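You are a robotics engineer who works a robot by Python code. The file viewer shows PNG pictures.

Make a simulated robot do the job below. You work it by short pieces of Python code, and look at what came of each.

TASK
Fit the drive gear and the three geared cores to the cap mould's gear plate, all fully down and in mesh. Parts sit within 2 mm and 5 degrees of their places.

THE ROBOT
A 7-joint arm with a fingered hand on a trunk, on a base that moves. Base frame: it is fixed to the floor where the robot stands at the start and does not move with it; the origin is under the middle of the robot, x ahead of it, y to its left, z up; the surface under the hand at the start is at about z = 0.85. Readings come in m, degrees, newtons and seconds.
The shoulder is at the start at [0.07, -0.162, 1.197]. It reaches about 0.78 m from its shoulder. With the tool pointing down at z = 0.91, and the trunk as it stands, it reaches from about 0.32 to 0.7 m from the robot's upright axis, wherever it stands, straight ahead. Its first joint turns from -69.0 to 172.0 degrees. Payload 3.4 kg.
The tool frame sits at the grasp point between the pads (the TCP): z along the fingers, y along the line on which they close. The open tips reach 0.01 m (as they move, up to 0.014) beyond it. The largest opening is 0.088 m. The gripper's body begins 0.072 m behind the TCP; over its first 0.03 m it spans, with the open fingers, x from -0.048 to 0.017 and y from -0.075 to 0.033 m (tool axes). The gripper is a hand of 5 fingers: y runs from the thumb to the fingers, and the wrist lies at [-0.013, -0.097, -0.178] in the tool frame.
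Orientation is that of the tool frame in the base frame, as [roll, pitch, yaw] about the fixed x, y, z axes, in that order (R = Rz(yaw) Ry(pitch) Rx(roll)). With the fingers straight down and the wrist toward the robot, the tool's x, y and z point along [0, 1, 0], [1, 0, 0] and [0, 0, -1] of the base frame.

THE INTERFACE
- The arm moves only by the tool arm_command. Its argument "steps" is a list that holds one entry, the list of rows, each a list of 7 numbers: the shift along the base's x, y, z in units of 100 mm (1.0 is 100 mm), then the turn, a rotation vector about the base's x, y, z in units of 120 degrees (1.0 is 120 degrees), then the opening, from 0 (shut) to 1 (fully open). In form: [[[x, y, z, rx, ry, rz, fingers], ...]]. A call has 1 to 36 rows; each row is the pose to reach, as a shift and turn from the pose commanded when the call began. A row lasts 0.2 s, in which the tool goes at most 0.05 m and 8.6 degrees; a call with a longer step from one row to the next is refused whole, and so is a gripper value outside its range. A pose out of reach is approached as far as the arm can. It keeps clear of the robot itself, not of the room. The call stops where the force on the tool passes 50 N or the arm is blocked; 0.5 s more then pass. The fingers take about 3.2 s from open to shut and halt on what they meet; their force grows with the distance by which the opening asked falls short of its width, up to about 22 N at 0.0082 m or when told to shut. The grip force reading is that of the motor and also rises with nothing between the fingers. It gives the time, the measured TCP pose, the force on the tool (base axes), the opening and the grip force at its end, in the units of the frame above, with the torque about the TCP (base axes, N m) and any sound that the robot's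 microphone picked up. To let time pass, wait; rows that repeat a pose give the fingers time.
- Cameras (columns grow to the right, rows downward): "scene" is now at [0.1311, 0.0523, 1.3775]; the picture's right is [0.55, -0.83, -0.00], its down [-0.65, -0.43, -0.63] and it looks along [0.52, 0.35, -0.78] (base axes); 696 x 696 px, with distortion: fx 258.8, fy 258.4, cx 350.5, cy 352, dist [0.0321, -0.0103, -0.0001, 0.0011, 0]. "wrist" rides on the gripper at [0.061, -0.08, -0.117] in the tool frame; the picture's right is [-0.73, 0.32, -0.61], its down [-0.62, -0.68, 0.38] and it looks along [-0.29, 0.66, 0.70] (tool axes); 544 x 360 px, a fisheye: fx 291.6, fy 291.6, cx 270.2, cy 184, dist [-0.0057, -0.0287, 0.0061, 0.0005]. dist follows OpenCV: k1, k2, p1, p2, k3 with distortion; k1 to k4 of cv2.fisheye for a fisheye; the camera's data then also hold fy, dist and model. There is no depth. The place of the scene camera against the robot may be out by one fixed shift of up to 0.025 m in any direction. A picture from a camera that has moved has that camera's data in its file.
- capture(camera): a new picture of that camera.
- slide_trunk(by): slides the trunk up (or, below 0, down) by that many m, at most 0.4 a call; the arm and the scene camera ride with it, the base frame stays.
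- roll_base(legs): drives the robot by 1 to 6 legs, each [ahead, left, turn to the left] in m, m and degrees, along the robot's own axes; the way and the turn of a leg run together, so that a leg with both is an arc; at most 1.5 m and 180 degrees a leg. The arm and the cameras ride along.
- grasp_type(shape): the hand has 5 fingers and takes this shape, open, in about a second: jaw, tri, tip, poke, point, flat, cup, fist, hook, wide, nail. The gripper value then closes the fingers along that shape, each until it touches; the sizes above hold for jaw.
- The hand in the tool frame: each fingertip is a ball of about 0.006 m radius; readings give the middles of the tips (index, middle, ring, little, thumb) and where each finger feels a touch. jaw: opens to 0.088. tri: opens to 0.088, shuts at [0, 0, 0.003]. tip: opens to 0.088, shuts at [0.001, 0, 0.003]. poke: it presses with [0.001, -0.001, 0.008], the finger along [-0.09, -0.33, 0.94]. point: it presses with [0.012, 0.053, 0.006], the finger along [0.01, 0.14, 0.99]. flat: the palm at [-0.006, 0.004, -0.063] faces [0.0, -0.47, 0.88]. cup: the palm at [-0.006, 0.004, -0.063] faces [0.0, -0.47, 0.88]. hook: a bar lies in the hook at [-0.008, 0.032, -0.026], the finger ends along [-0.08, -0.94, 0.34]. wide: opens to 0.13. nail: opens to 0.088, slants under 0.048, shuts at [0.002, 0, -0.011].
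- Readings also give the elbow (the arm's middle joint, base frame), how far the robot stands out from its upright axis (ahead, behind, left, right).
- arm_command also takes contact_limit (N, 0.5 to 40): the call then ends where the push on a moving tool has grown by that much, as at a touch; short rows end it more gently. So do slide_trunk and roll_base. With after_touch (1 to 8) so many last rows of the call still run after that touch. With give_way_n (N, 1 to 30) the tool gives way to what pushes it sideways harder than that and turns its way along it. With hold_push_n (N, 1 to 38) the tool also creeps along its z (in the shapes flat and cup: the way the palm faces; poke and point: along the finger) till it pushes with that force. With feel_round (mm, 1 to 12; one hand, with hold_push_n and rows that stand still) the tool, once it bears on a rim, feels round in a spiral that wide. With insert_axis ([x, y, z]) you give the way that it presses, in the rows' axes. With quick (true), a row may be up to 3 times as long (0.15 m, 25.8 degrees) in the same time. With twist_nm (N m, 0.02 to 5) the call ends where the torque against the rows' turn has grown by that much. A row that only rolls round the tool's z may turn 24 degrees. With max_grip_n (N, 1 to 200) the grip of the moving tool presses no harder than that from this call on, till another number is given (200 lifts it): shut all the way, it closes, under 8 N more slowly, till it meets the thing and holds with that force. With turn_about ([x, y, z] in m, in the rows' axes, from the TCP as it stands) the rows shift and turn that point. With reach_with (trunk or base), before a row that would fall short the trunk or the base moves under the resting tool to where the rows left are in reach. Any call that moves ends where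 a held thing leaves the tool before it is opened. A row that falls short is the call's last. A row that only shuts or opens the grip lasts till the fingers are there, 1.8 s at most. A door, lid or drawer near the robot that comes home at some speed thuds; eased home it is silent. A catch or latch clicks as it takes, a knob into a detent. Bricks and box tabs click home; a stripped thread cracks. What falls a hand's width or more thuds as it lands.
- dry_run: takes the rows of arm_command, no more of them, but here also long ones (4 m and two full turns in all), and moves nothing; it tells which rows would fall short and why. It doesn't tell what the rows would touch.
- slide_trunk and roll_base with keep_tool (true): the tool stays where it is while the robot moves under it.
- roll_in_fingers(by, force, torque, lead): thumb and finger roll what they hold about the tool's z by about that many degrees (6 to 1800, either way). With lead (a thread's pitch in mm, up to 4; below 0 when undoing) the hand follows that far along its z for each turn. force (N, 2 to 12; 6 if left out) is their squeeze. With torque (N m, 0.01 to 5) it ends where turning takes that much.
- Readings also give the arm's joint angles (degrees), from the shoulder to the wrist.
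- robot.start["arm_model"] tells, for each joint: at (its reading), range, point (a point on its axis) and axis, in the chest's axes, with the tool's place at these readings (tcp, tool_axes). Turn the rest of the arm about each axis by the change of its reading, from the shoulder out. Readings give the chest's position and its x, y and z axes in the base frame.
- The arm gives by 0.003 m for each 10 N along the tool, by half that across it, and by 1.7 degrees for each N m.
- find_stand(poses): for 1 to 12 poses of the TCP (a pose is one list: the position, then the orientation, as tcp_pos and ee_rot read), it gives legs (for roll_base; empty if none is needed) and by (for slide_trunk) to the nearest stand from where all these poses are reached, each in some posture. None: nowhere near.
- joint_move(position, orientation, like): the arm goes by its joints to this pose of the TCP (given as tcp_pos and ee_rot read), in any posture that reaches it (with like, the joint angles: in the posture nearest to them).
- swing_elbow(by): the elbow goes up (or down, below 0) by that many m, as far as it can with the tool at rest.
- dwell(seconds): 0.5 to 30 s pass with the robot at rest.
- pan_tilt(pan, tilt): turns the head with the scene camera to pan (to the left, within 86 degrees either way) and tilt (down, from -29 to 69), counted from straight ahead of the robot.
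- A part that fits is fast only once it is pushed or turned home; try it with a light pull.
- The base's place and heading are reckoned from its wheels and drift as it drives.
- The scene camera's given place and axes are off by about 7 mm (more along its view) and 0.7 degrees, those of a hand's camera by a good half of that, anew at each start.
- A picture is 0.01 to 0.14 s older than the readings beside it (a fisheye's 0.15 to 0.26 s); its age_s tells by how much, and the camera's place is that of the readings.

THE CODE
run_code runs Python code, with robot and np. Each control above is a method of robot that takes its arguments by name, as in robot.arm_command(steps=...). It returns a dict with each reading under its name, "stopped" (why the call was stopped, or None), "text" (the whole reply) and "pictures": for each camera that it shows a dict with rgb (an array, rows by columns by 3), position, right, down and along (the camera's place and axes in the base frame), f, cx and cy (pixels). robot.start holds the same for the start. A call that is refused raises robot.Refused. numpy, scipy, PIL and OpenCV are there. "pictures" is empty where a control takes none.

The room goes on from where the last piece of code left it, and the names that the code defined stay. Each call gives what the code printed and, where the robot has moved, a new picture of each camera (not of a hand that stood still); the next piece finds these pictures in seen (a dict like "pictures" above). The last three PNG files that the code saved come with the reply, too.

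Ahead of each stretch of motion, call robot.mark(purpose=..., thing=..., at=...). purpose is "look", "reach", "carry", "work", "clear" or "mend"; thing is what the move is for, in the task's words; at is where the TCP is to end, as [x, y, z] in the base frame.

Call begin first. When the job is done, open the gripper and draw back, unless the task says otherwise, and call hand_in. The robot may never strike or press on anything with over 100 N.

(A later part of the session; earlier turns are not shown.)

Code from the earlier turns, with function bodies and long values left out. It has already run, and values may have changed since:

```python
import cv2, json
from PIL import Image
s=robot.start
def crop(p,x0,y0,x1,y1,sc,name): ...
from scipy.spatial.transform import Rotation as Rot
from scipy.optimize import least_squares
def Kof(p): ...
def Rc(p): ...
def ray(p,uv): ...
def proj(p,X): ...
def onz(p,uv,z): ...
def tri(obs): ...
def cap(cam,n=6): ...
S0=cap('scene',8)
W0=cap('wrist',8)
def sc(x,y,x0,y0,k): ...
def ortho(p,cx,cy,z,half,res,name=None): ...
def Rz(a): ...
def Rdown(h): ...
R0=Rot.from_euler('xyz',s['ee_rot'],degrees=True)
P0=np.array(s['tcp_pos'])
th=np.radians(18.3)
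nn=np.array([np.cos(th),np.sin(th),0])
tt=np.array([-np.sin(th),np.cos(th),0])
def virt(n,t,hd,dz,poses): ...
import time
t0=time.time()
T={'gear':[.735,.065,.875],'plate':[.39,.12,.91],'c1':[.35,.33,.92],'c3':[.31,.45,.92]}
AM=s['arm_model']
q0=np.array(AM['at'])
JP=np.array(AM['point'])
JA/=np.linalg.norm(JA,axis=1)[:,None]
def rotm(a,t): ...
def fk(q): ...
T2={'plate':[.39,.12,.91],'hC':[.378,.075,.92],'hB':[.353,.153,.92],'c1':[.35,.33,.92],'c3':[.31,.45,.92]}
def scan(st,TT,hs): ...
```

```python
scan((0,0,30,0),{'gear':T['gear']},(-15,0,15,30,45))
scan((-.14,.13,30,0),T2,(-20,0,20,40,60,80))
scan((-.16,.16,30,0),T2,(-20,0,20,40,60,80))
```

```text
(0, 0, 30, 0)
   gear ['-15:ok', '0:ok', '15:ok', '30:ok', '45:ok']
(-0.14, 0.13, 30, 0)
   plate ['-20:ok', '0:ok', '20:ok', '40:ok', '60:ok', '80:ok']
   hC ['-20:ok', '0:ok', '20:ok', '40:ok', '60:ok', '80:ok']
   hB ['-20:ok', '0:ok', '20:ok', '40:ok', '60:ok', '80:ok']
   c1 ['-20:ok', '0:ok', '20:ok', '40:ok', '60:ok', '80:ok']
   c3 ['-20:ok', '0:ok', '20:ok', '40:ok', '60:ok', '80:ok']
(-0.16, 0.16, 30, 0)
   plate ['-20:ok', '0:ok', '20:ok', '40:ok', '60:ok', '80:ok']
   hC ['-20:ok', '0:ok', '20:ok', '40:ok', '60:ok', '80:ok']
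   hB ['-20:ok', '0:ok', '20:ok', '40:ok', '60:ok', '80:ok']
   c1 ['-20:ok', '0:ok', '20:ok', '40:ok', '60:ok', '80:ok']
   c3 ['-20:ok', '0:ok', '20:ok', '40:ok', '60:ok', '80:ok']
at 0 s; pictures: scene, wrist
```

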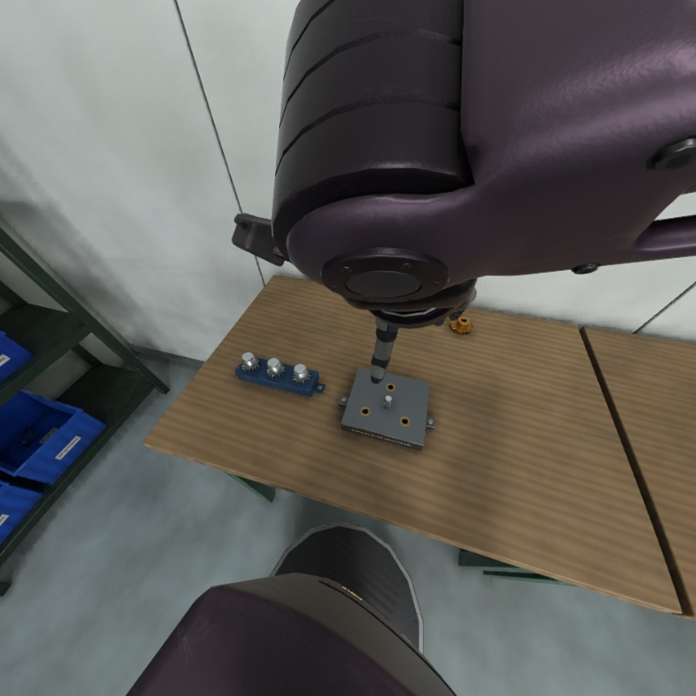

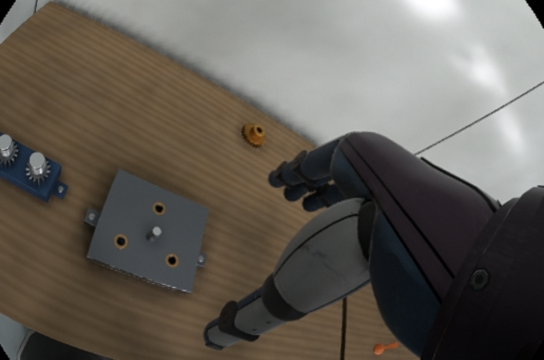

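```python
LOG=[]; cur=dict(s)
def show(r,keys=('stopped','clock','tcp_pos','ee_rot','force','moment','opening','gripper_force','joint angles')):
    print({k:(np.round(r[k],4).tolist() if isinstance(r.get(k),(list,np.ndarray)) else r.get(k)) for k in keys})
def upd(r):
    global cur
    cur=r; LOG.append({k:v for k,v in r.items() if k!='pictures'}); return r
def cap(cam,n=6):
    rs=[robot.capture(camera=cam) for i in range(n)]
    ps=[r['pictures'][cam] for r in rs]
    p=dict(ps[-1]); p['f32']=np.mean([q['rgb'].astype(np.float32) for q in ps],0); p['rgb']=np.clip(p['f32']+.5,0,255).astype(np.uint8)
    r=rs[-1] if 'tcp_pos' in rs[-1] else cur
    p['tcp']=np.array(r['tcp_pos']);p['rot']=np.array(r['ee_rot']);p['tips']=np.array(r.get('fingertips',cur['fingertips'])); return p
W0['tcp']=P0;W0['rot']=np.array(s['ee_rot'])
robot.mark(purpose='reach',thing='drive gear',at=[.735,.065,.88])
r=upd(robot.roll_base(legs=[[0,0,30]])); print(r['text'])
r=upd(robot.pan_tilt(pan=-8,tilt=51)); show(r)
S1=cap('scene');W1=cap('wrist')
crop(W1,0,0,544,360,2.5,'a.png')
```

```text
clock: 1.8
tcp_pos: [0.231, 0.2422, 1.1872]
ee_rot: [-179.8, -0.1, 119.9]
force: [-0.2, 0.2, 0.6]
moment: [-0.02, 0.0, 0.01]
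opening: 0.0878
gripper_force: 0.0
shape: jaw
fingertips: [[0.0054, 0.049, 0.0018], [-0.009, 0.0504, 0.0028], [-0.0234, 0.05, -0.0006], [-0.0367, 0.0482, -0.0159], [0.0003, -0.05, 0.0014]]
joint angles: [141.9, 6.1, -93.5, 120.7, 101.9, -80.8, 113.2]
elbow: [0.31, -0.0146, 1.4408]
trunk travel left (down, up): [-0.683, 0.257]
robot x, y, heading: [-0.0036, -0.0017, 29.6]
stands out: [0.385, 0.261, 0.261, 0.261]
chest position: [0.0005, 0.0002, 1.197]
chest axes: [[0.8678, 0.497, -0.0005], [-0.497, 0.8678, 0.0004], [0.0006, -0.0001, 1.0]]
head pan, tilt: [33.4, 51.3]
{'stopped': None, 'clock': 3.2, 'tcp_pos': [0.2311, 0.2418, 1.1873], 'ee_rot': [-179.8, -0.1, 119.9], 'force': [-0.4, 0.0, -0.5], 'moment': [0.0, 0.0, 0.02], 'opening': 0.0878, 'gripper_force': 0.1, 'joint angles': [141.9, 6.1, -93.5, 120.7, 101.9, -80.8, 113.2]}
at 3 s; pictures: scene, wrist, a.png
```

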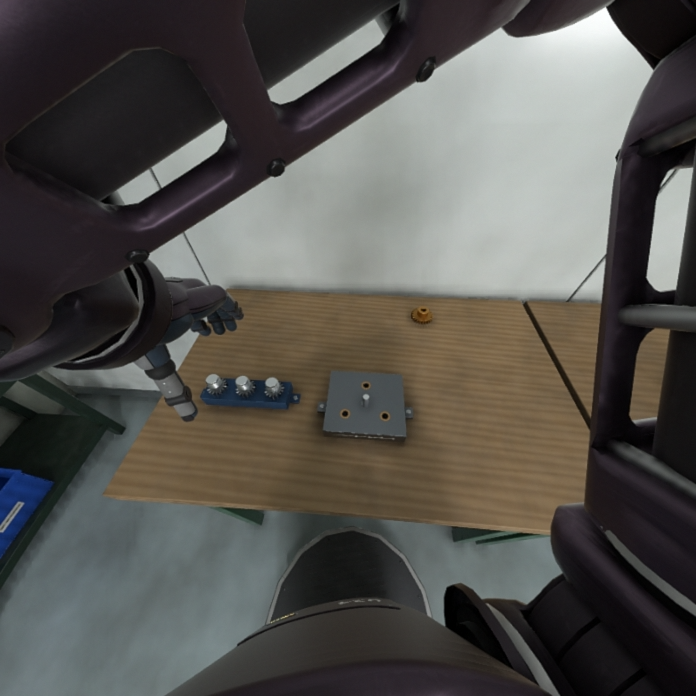

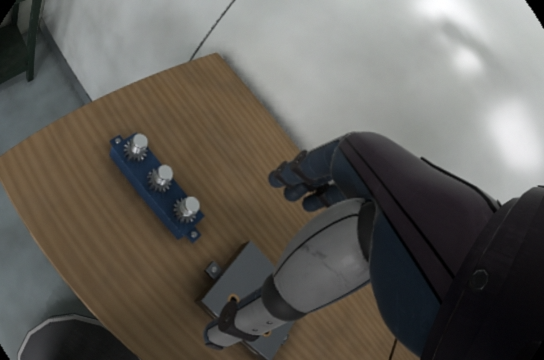

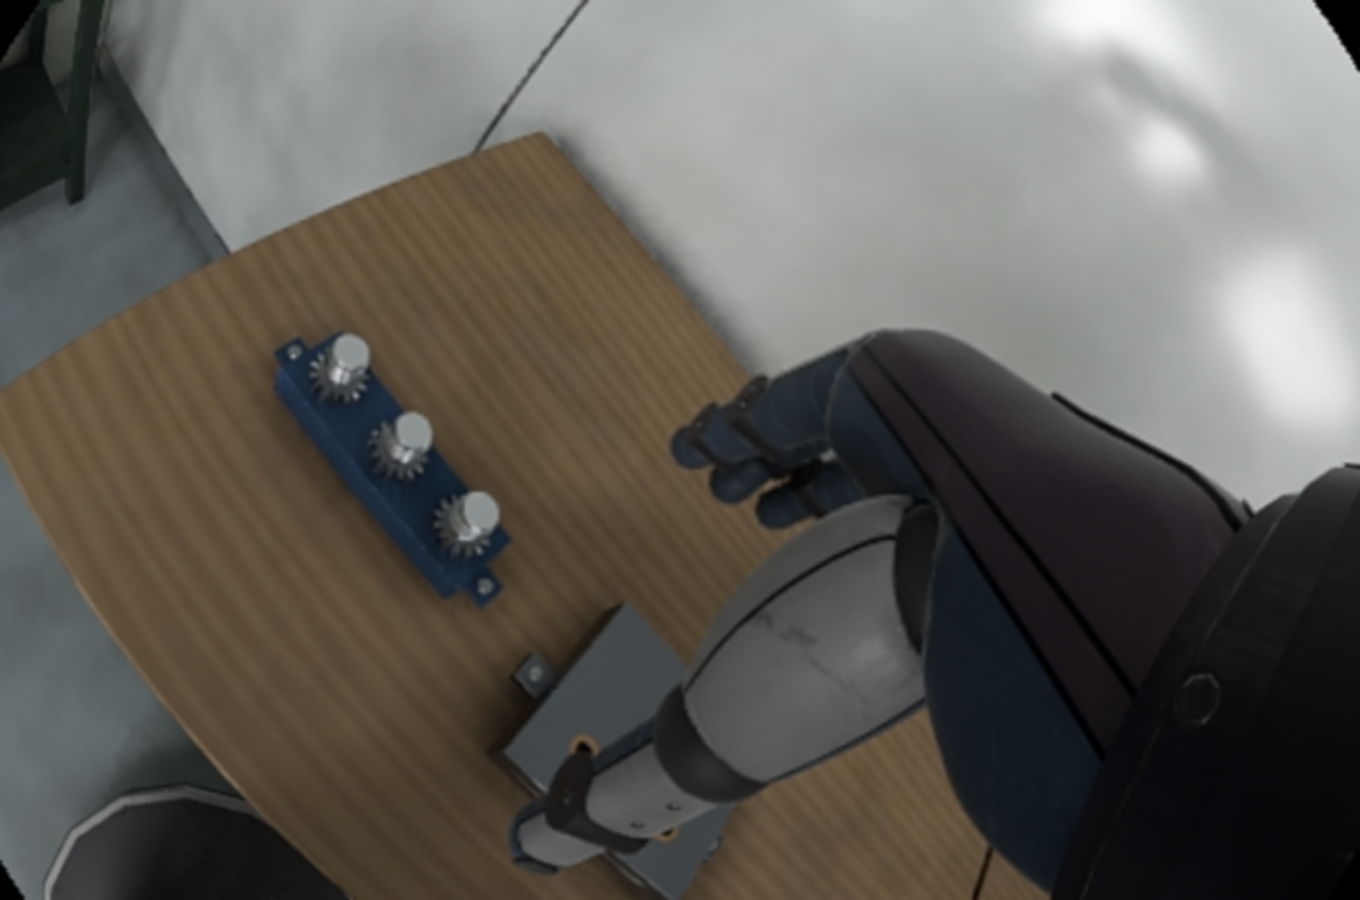

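```python
for k,a,b in [('core1',(150,238),(481,510)),('core2',(18,167),(414,430)),('bolt',(243,356),(485,586)),('pb',(367,466),(534,673)),('c1',(477,275),(624,604)),('hB',(483,566),(584,746))]:
    print(k,*tri([(W0,sc(*a,0,100,4)),(W1,sc(*b,0,0,2.5))]))
from scipy.interpolate import CubicSpline, PchipInterpolator
def Rof(r): return Rot.from_euler('xyz',r['ee_rot'],degrees=True)
GRIP=1.0
def path(way,R1=None,g=None,v=0.035,w=6.5,p0=None,Rs=None,nmin=3):
    p0=np.array(cur['tcp_pos']) if p0 is None else np.array(p0); Rs=Rof(cur) if Rs is None else Rs
    g=GRIP if g is None else g
    P=np.vstack([p0]+[np.array(x,float) for x in way]); L=np.r_[0,np.cumsum(np.linalg.norm(np.diff(P,axis=0),axis=1)+1e-6)]
    f=PchipInterpolator(L,P) if len(P)>2 else (lambda u:P[0]+np.outer(u/L[-1],P[1]-P[0]))
    uu=np.linspace(0,L[-1],400); Q=f(uu); A=np.r_[0,np.cumsum(np.linalg.norm(np.diff(Q,axis=0),axis=1)+1e-12)]
    rv=np.zeros(3) if R1 is None else (R1*Rs.inv()).as_rotvec(degrees=True)
    n=int(min(36,max(nmin,np.ceil(1.5*A[-1]/v),np.ceil(1.5*np.linalg.norm(rv)/w))))
    rows=[]
    for i in range(1,n+1):
        t=i/n; e=t*t*(3-2*t); q=np.array([np.interp(e*A[-1],A,Q[:,j]) for j in range(3)])
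        rows.append([float(x) for x in list((q-p0)*10)+list(rv*e/120)+[GRIP+(g-GRIP)*min(1,t*1.2)]])
    return rows
def go(way,R1=None,g=None,v=0.04,w=6.5,dry=False,nmin=3,**kw):
    global GRIP
    rows=path(way,R1,g,v,w,nmin=nmin)
    d=robot.dry_run(steps=[rows])['text'].split('\n')[0]
    if dry or not d.startswith('every'):
        print('DRY',len(rows),d); return None
    r=upd(robot.arm_command(steps=[rows],**kw)); GRIP=rows[-1][6]; show(r); return r
r=upd(robot.grasp_type(shape='tri')); print(r['fingertips'])
robot.mark(purpose='reach',thing='drive gear',at=[.69,.075,.98])
go([[.47,.19,1.08],[.69,.075,.98]],Rdown(10),g=0.7,v=0.045)
W2=cap('wrist');S2=cap('scene')
crop(W2,0,0,544,360,2.5,'a.png'); print(cur['fingertips'])
```

```text
core1 [0.355  0.3162 0.9195] [array([0. , 1.1]), array([ 0.4, -0.9])]
core2 [0.3347 0.3763 0.9224] [array([-0. ,  0.9]), array([ 0.3, -0.8])]
bolt [0.366  0.2767 0.8581] [array([0.1, 1. ]), array([ 0.3, -0.8])]
pb [0.3657 0.209  0.8619] [array([0.1, 0.9]), array([ 0.2, -0.7])]
c1 [0.4506 0.2209 0.878 ] [array([0. , 1.8]), array([ 0.6, -1.4])]
hB [0.3599 0.1511 0.8813] [array([-0. , -0.2]), array([-0. ,  0.1])]
[[0.0068, 0.0493, 0.0022], [-0.0077, 0.05, 0.0037], [-0.0211, -0.0052, -0.0435], [-0.0314, -0.0077, -0.0461], [0.0003, -0.05, 0.0014]]
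{'stopped': None, 'clock': 8.9, 'tcp_pos': [0.6866, 0.0767, 0.9798], 'ee_rot': [-180.0, 0.0, 100.3], 'force': [0.6, -0.1, 0.5], 'moment': [0.02, 0.02, -0.03], 'opening': 0.0626, 'gripper_force': 0.0, 'joint angles': [103.2, 43.2, -121.0, 78.8, 68.0, -51.2, 68.4]}
[[0.0068, 0.037, 0.0039], [-0.0073, 0.0372, 0.003], [-0.0215, -0.0063, -0.0471], [-0.031, -0.0062, -0.051], [0.0001, -0.0373, 0.0027]]
at 9 s; pictures: scene, wrist, a.png
```

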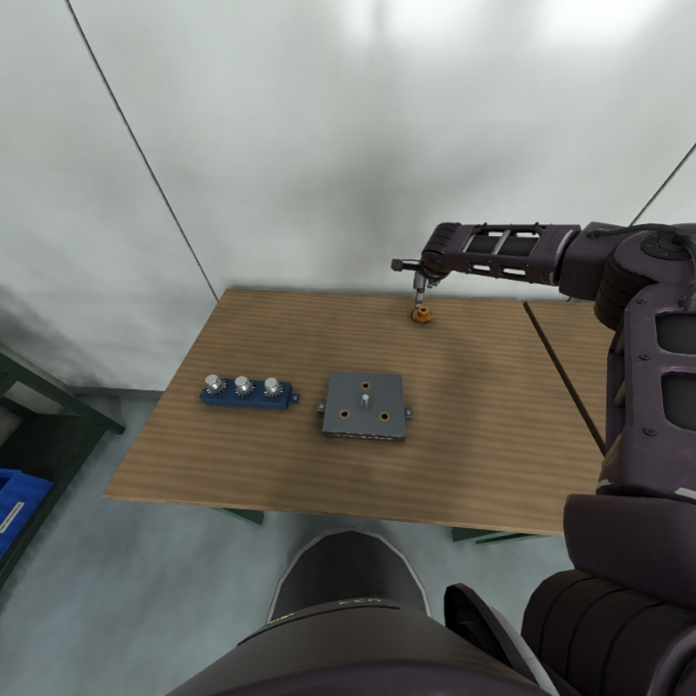

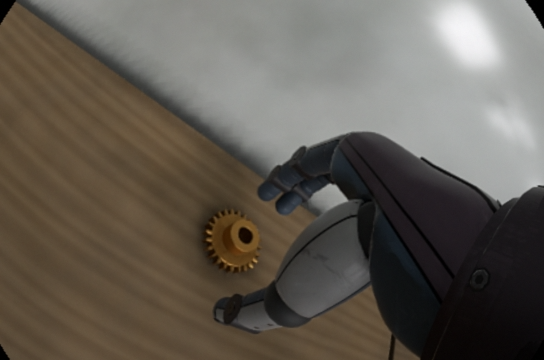

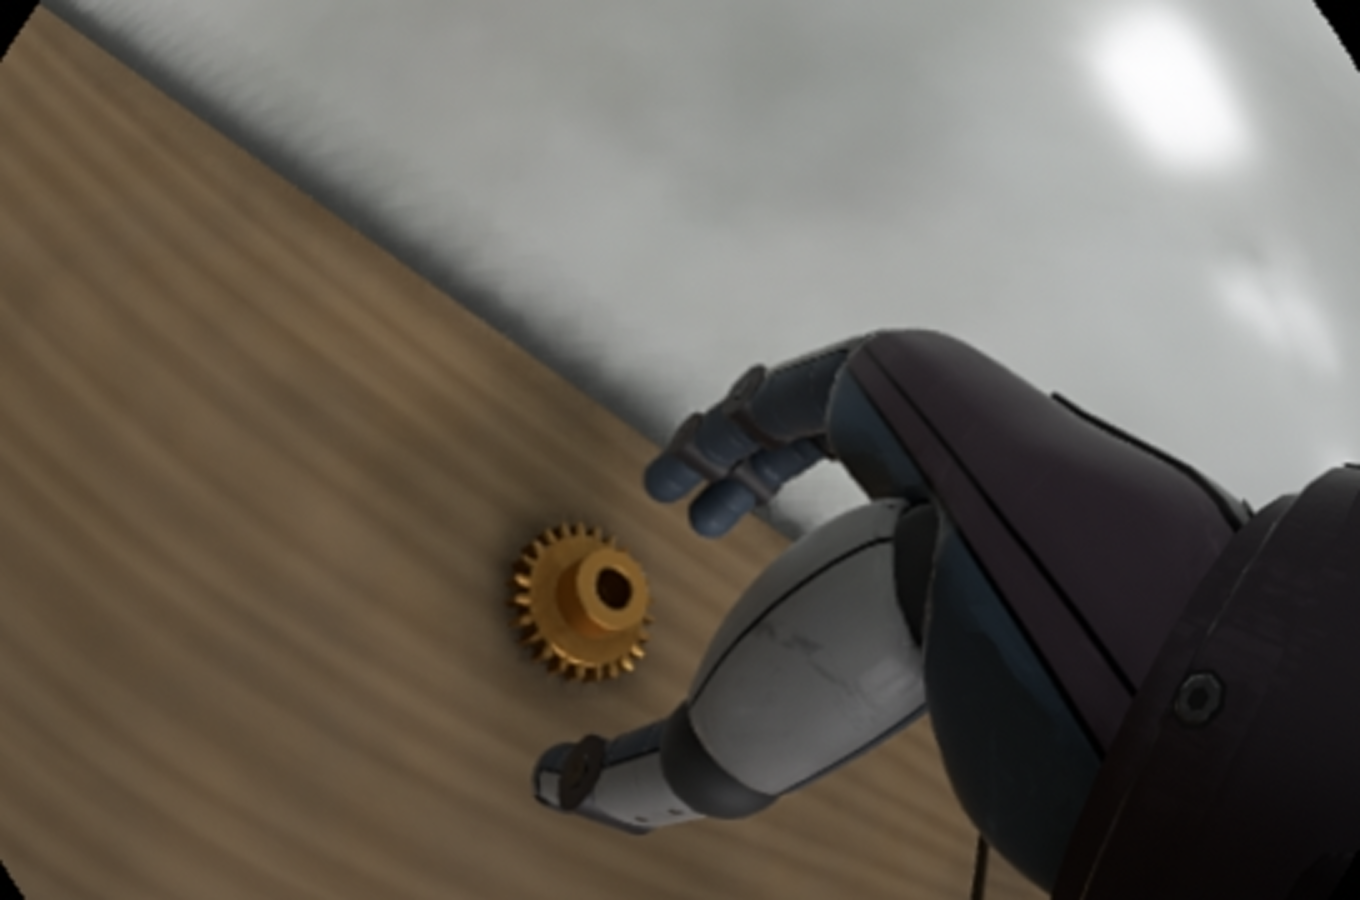

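```python
rs=[robot.capture(camera='wrist') for i in range(3)]
for r in rs: print(r.get('tcp_pos'),r.get('ee_rot'),r['pictures']['wrist']['position'],r['pictures']['wrist']['along'],r.get('force'))
def toolcam(p):
    Rt=Rot.from_euler('xyz',p['rot'],degrees=True).as_matrix()
    return Rt.T@(p['position']-p['tcp']),Rt.T@Rc(p)
for W in (W0,W1,W2): print(*toolcam(W))
def t2w(p,x): return p['tcp']+Rot.from_euler('xyz',p['rot'],degrees=True).apply(x)
def draw(p,box,k,name,pts=(),lines=(),gam=1.0):
    x0,y0,x1,y1=box
    src=np.clip(255*(p['f32']/255.)**gam,0,255)
    c=np.clip(cv2.resize(src[y0:y1,x0:x1],None,fx=k,fy=k,interpolation=cv2.INTER_CUBIC),0,255).astype(np.uint8).copy()
    for uv in pts:
        q=(np.array(uv)-[x0,y0]+.5)*k-.5; cv2.drawMarker(c,(int(round(q[0])),int(round(q[1]))),(255,0,0),cv2.MARKER_CROSS,14,1)
    for l in lines:
        q=(np.array(l)-[x0,y0]+.5)*k-.5; cv2.polylines(c,[np.round(q*16).astype(np.int32)],False,(0,255,0),1,cv2.LINE_AA,4)
    Image.fromarray(c).save(name)
draw(W2,(190,160,320,340),6,'a.png',[proj(W2,t2w(W2,x)) for x in W2['tips'][[0,1,4]]],gam=.7)
g2=sc(614,589,0,0,2.5)
print(tri([(W0,sc(1037,120,0,100,4)),(W2,g2)]))
G=onz(W2,g2,.88);print(G)
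ortho(W2,G[0],G[1],.88,.05,.0001,'b.png');
```

```text
None None [0.5971 0.1195 1.0963] [ 0.6971 -0.1671 -0.6973] None
None None [0.5971 0.1195 1.0963] [ 0.6971 -0.1671 -0.6973] None
None None [0.5971 0.1195 1.0963] [ 0.6971 -0.1671 -0.6973] None
[ 0.0586 -0.0803 -0.1167] [[-0.7275 -0.6221 -0.2893]
 [ 0.3226 -0.6824  0.656 ]
 [-0.6055  0.3839  0.6971]]
[ 0.0594 -0.0814 -0.1152] [[-0.727  -0.6224 -0.29  ]
 [ 0.3205 -0.6811  0.6583]
 [-0.6072  0.3856  0.6947]]
[ 0.0581 -0.0804 -0.1165] [[-0.7265 -0.6234 -0.2891]
 [ 0.3239 -0.6818  0.656 ]
 [-0.606   0.3829  0.6972]]
(array([0.7399, 0.0596, 0.886 ]), [array([0.9, 0.3]), array([-2.1, -1.1])])
[0.7448 0.0557 0.88  ]
at 9 s; pictures: a.png, b.png
```

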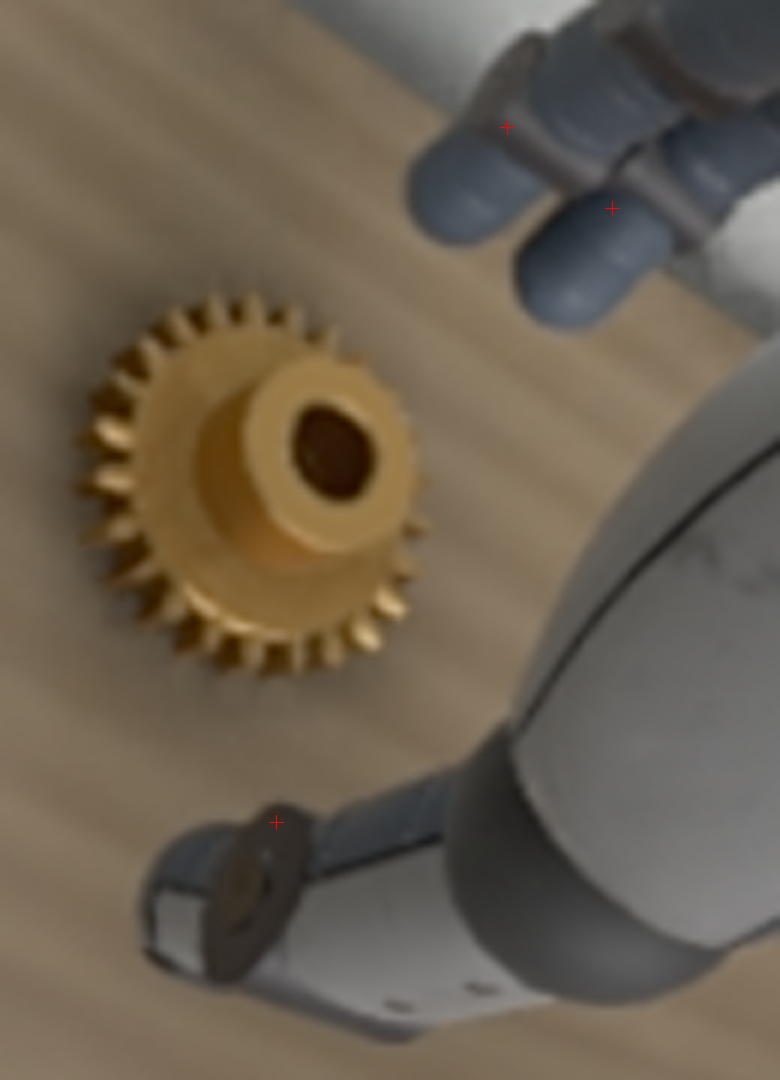

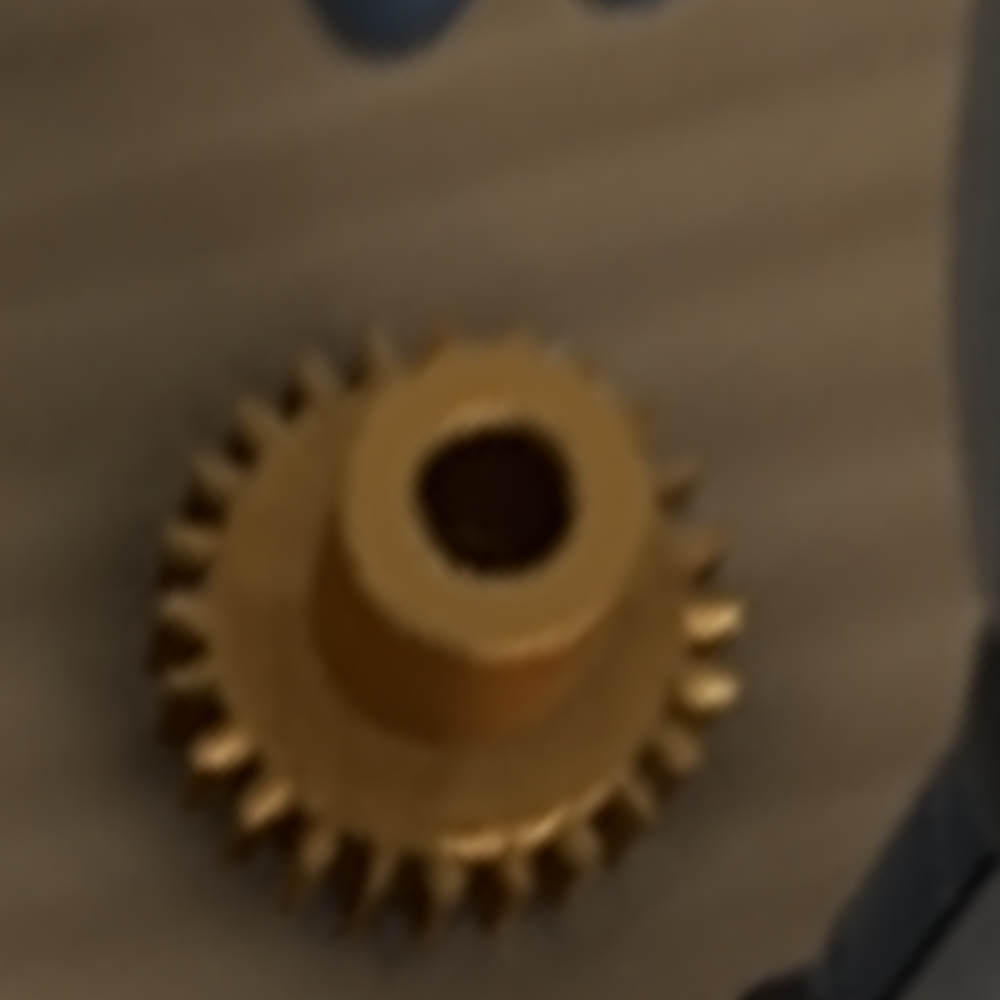

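```python
S2=cap('scene',16)
ims=[]
for p,uv in [(S0,sc(842,491,220,300,5)),(S2,(365.5,397.5)),(W0,sc(627,524,0,100,4))]:
    X=onz(p,uv,.91); im=ortho(p,X[0],X[1],.91,.025,.0001); ims.append(np.clip(im*1.5,0,255).astype(np.uint8)); print(X)
Image.fromarray(np.hstack(ims)).save('a.png')
draw(W0,(255,140,345,225),10,'b.png',[proj(W0,t2w(W0,x)) for x in np.array(s['fingertips'])],gam=.6)
draw(W0,(190,290,270,360),10,'c.png',[proj(W0,t2w(W0,x)) for x in np.array(s['fingertips'])],gam=.6)
```

```text
[0.3864 0.1304 0.91  ]
[0.3867 0.1283 0.91  ]
[0.3974 0.1176 0.91  ]
at 9 s; pictures: a.png, b.png, c.png
```

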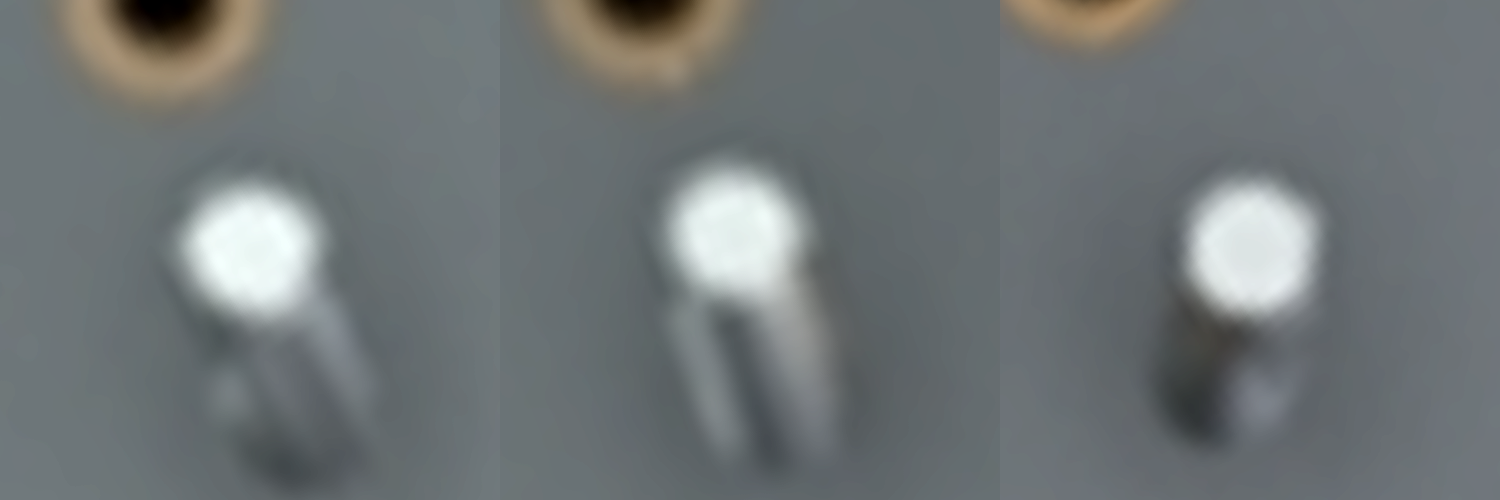

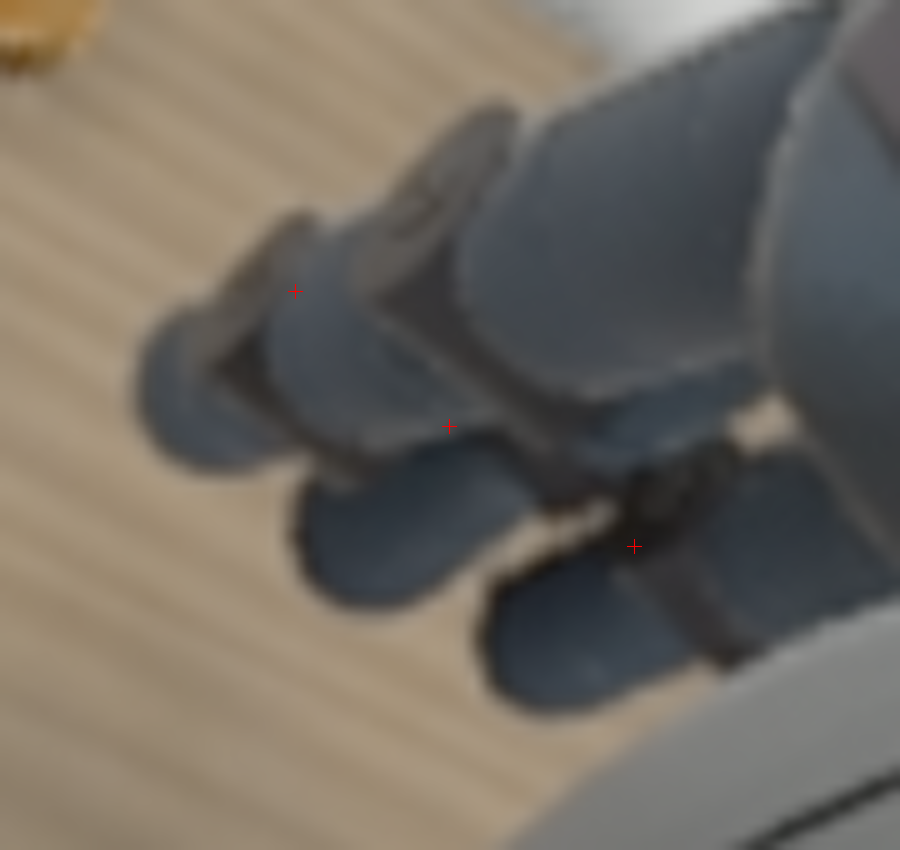

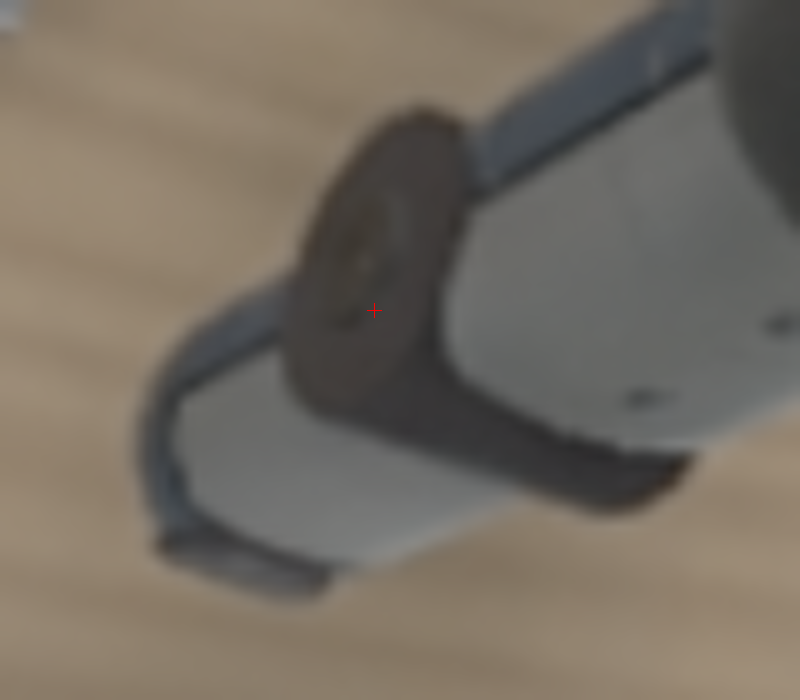

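```python
TC,RC=toolcam(W0)
def toolpose(p):
    Rt=Rc(p)@RC.T; return p['position']-Rt@TC,Rt
CAL=np.zeros(6)
def mkcam(p,t,Rt,c):
    q=dict(p); R=Rt@RC@Rot.from_rotvec(c[3:6]).as_matrix(); q['position']=t+Rt@(TC+c[:3]); q['right'],q['down'],q['along']=R.T; q['T']=t;q['Rt']=Rt; return q
def fix(p,c=None): return mkcam(p,*toolpose(p),CAL if c is None else c)
def intool(p,c=None): return mkcam(p,np.zeros(3),np.eye(3),CAL if c is None else c)
ft=np.array(s['fingertips'])
TIPS=[(ft[0],sc(220,388,255,140,10),.6),(ft[1],sc(373,529,255,140,10),.6),(ft[2],sc(558,636,255,140,10),.8),(ft[4],sc(270,445,190,290,10),2.),
      (W2['tips'][0],sc(461,192,190,160,6),.6),(W2['tips'][1],sc(566,277,190,160,6),.6),(W2['tips'][4],sc(218,900,190,160,6),1.5)]
def res(c): return np.r_[np.concatenate([(proj(intool(W0,c),X)-uv)/sg for X,uv,sg in TIPS]),c[:3]/.004,c[3:]/np.radians(.4)]
o=least_squares(res,np.zeros(6),x_scale=.001);CAL=o.x;print(CAL[:3]*1000,np.degrees(CAL[3:]),o.fun)
print(tri([(fix(W0),sc(1037,120,0,100,4)),(fix(W2),g2)]), onz(fix(W2),g2,.88))
for k,a,b in [('core1',(150,238),(481,510)),('bolt',(243,356),(485,586)),('c1',(477,275),(624,604)),('hB',(483,566),(584,746))]:
    print(k,*tri([(fix(W0),sc(*a,0,100,4)),(fix(W1),sc(*b,0,0,2.5))]))
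print(toolpose(W2)[0])
for h in (20,30,40):
    go([[.742,.06,.87]],Rdown(h),dry=True)
# yaw range over the plate from the second stand
sh=-.15*nn+.14*tt
def dr(poses):
    p0=np.array(cur['tcp_pos']);Rs=Rof(cur)
    return robot.dry_run(steps=[[[float(x) for x in list((np.array(p)-p0)*10)+list((Rdown(h)*Rs.inv()).as_rotvec(degrees=True)/120)+[GRIP]] for p,h in poses]])['text'].split('\n')[0]
pp=np.array([.395,.12,.94])-sh
print(dr([(pp,h) for h in range(10,-130,-10)]));print(dr([(pp,h) for h in range(10,190,10)]))
```

```text
[-0.0183  6.2352 -3.8167] [ 0.1713  0.1858 -0.0777] [-0.4831  0.421   0.3467 -0.9772  0.4774  0.9744  0.0203 -0.5335 -0.3158
  0.5419  0.1725 -0.739   0.1341  0.1377 -0.0046  1.5588 -0.9542  0.4283
  0.4645 -0.1943]
(array([0.745 , 0.0607, 0.8939]), [array([0.5, 0.2]), array([-1.2, -0.6])]) [0.755  0.0554 0.88  ]
core1 [0.3659 0.3201 0.9154] [array([0. , 0.1]), array([ 0., -0.])]
bolt [0.3776 0.2797 0.8526] [array([0., 0.]), array([ 0., -0.])]
c1 [0.4644 0.2228 0.8729] [array([0. , 0.9]), array([ 0.3, -0.7])]
hB [0.3712 0.1514 0.8769] [array([-0.2, -1.1]), array([-0.2,  1. ])]
[0.6866 0.0762 0.9796]
DRY 5 every row is in reach
DRY 5 every row is in reach
DRY 7 every row is in reach
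would fall short: row 11, 12, 13, 14 (row 11: joint 3, 6 at its end (1 is at the shoulder); short by 0.002 m and 11.0 degrees; no clear posture reaches the last pose from here; it does with the base 0.1 m ahead and 0.0 to the left; it does with the tool turned by [13.0, -8.0, 0.0] degrees about the base axes; with reach_with the robot looks for a place from which the rows are in reach)
would fall short: row 15, 16, 17, 18 (row 15: joint 5, 6 at its end (1 is at the shoulder); short by 0.001 m and 5.0 degrees; no clear posture reaches the last pose from here; it does with the base 0.1 m ahead and 0.0 to the left; it does with the tool turned by [0.0, -15.0, 0.0] degrees about the base axes; with reach_with the robot looks for a place from which the rows are in reach)
at 9 s; pictures: scene, wrist
```

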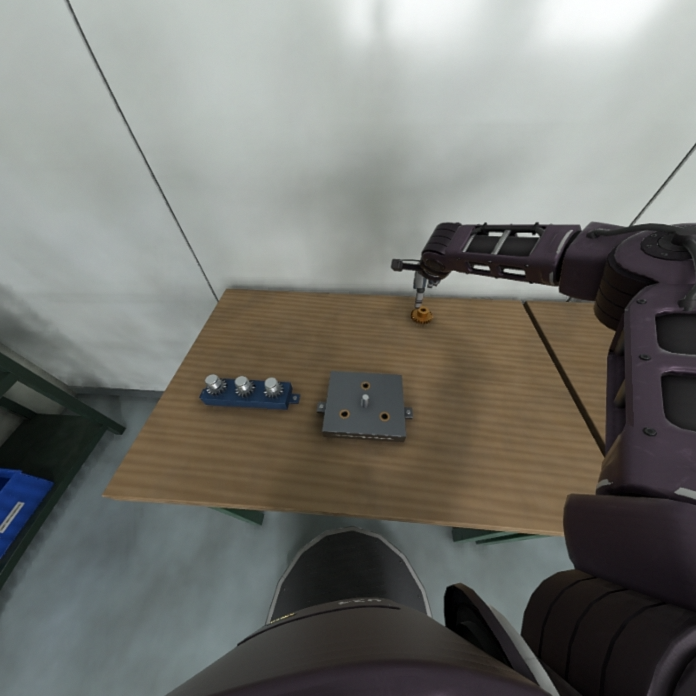

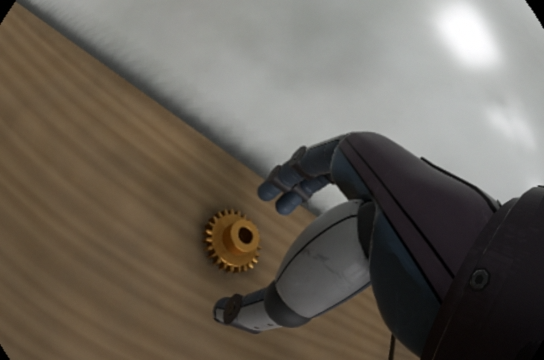

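```python
go([[.755,.056,.87]],Rdown(20),dry=True)
robot.mark(purpose='reach',thing='drive gear',at=[.749,.058,.915])
go([[.749,.058,.915]],Rdown(20),g=0.62,v=0.025)
W3=cap('wrist');print(toolpose(W3)[0])
draw(W3,(190,150,340,330),6,'a.png',[proj(intool(W3),x) for x in W3['tips'][[0,1,4]]],gam=.7)
```

```text
DRY 5 every row is in reach
{'stopped': None, 'clock': 10.5, 'tcp_pos': [0.752, 0.0561, 0.9156], 'ee_rot': [-179.9, -0.2, 109.7], 'force': [-0.2, -0.5, -0.7], 'moment': [0.0, -0.02, 0.01], 'opening': 0.056, 'gripper_force': 0.1, 'joint angles': [87.6, 37.3, -113.3, 48.2, 86.8, -36.4, 30.5]}
[0.7506 0.058  0.9155]
at 11 s; pictures: scene, wrist, a.png
```

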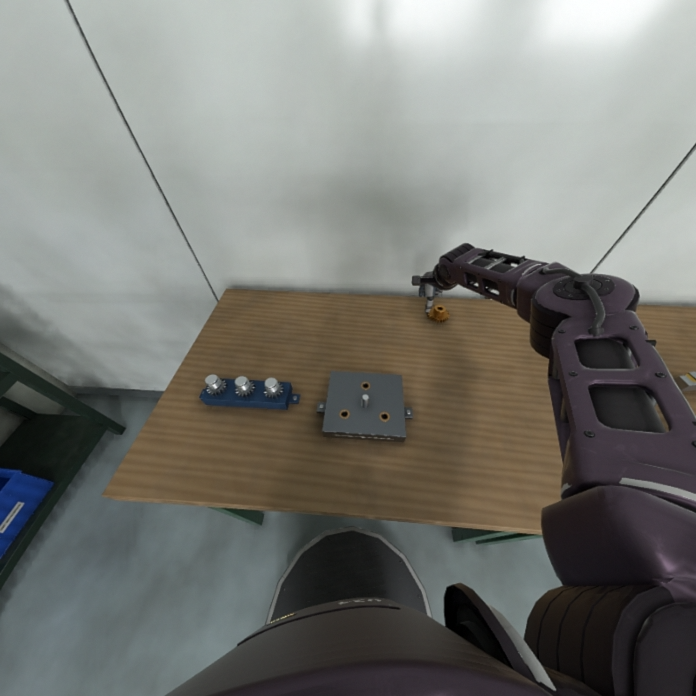

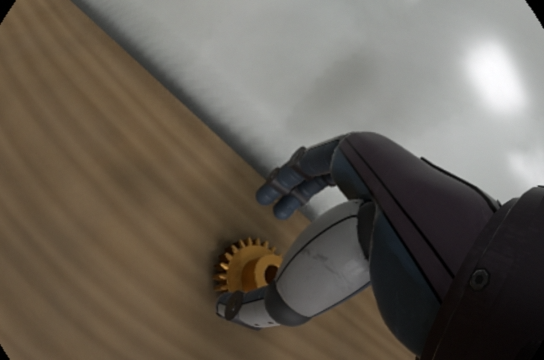

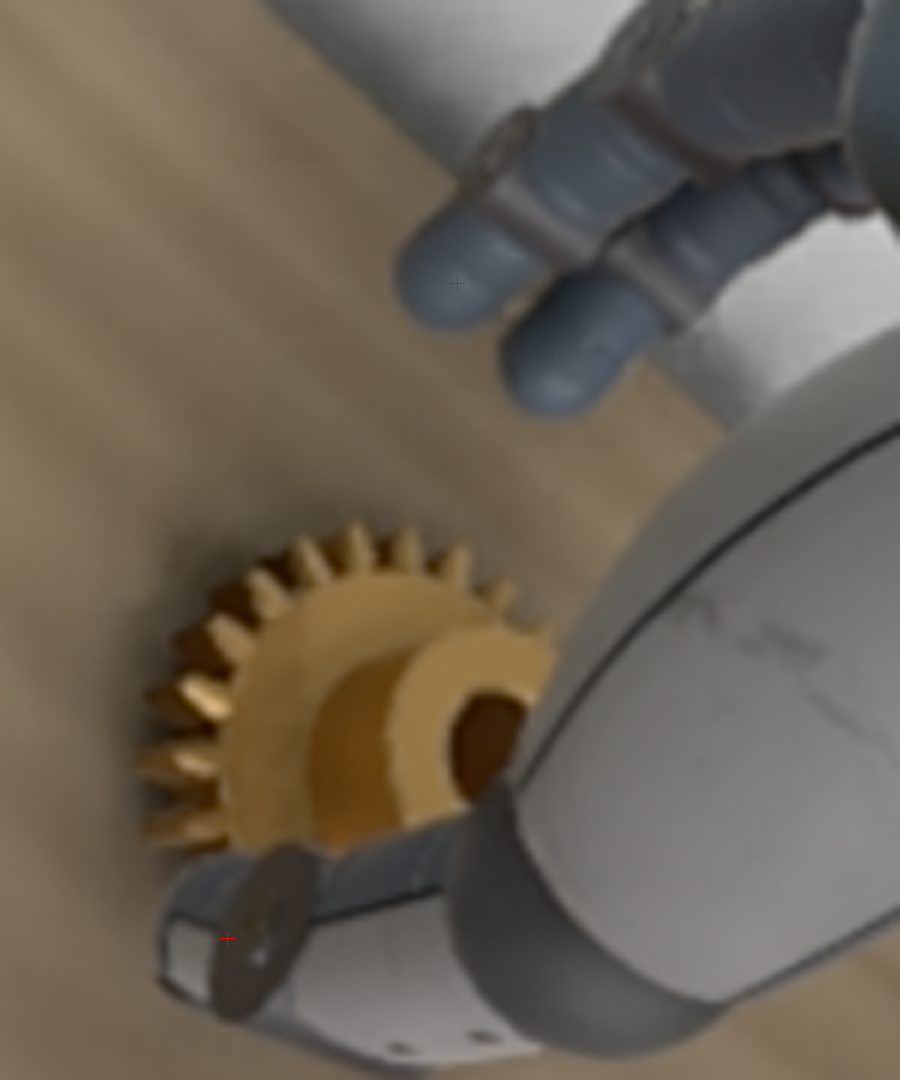

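```python
print(cur['text'])
S3=cap('scene',8)
print(S2['position'],S3['position'],S2['along'],S3['along'])
a=cv2.resize(S2['rgb'][255:335,385:475],None,fx=8,fy=8,interpolation=cv2.INTER_CUBIC);b=cv2.resize(S3['rgb'][255:335,385:475],None,fx=8,fy=8,interpolation=cv2.INTER_CUBIC)
Image.fromarray(np.hstack([a,b])).save('a.png')
g3=sc(500,748,190,150,6)
print(tri([(fix(W2),g2),(fix(W3),g3)]))
for z in (.87,.88,.89,.9,.91,.92): print(z,onz(fix(W2),g2,z),onz(fix(W3),g3,z))
G=onz(fix(W2),g2,.885);a=ortho(fix(W2),G[0],G[1],.885,.05,.00015)
G=onz(fix(W3),g3,.885);b=ortho(fix(W3),G[0],G[1],.885,.05,.00015)
Image.fromarray(np.hstack([a,b])).save('b.png')
a=ortho(fix(W2),.72,.12,.85,.14,.0004);b=ortho(fix(W3),.72,.12,.85,.14,.0004)
Image.fromarray(np.hstack([a,b])).save('c.png')
```

```text
clock: 10.5
tcp_pos: [0.752, 0.0561, 0.9156]
ee_rot: [-179.9, -0.2, 109.7]
force: [-0.2, -0.5, -0.7]
moment: [0.0, -0.02, 0.01]
opening: 0.056
gripper_force: 0.1
shape: tri
fingertips: [[0.0061, 0.033, 0.003], [-0.0067, 0.0334, 0.0025], [-0.0212, -0.0059, -0.0478], [-0.0306, -0.0069, -0.0519], [0.0001, -0.0351, 0.0032]]
joint angles: [87.6, 37.3, -113.3, 48.2, 86.8, -36.4, 30.5]
elbow: [0.4494, -0.1179, 1.1753]
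joints allow a turn about the tool's z of: [50.0, -10.0]
trunk travel left (down, up): [-0.683, 0.257]
robot x, y, heading: [-0.0036, -0.0017, 29.6]
stands out: [0.737, 0.261, 0.261, 0.4]
chest position: [0.0028, -0.0019, 1.1971]
chest axes: [[0.8678, 0.4969, -0.0013], [-0.4969, 0.8678, 0.002], [0.0021, -0.0011, 1.0]]
head pan, tilt: [-7.9, 51.0]
[0.1358 0.0594 1.3778] [0.1361 0.0595 1.3777] [ 0.5822  0.2354 -0.7782] [ 0.5821  0.2353 -0.7783]
(array([0.5444, 0.1483, 1.1916]), [array([ 1986.4, -4020.9]), array([ -250.6, -3784.9])])
0.87 [0.7619 0.0524 0.87  ] [0.7811 0.0233 0.87  ]
0.88 [0.755  0.0554 0.88  ] [0.7738 0.0272 0.88  ]
0.89 [0.7482 0.0583 0.89  ] [0.7666 0.0311 0.89  ]
0.9 [0.7413 0.0613 0.9   ] [0.7594 0.035  0.9   ]
0.91 [0.7344 0.0643 0.91  ] [0.7521 0.0389 0.91  ]
0.92 [0.7275 0.0672 0.92  ] [0.7449 0.0428 0.92  ]
at 11 s; pictures: a.png, b.png, c.png
```

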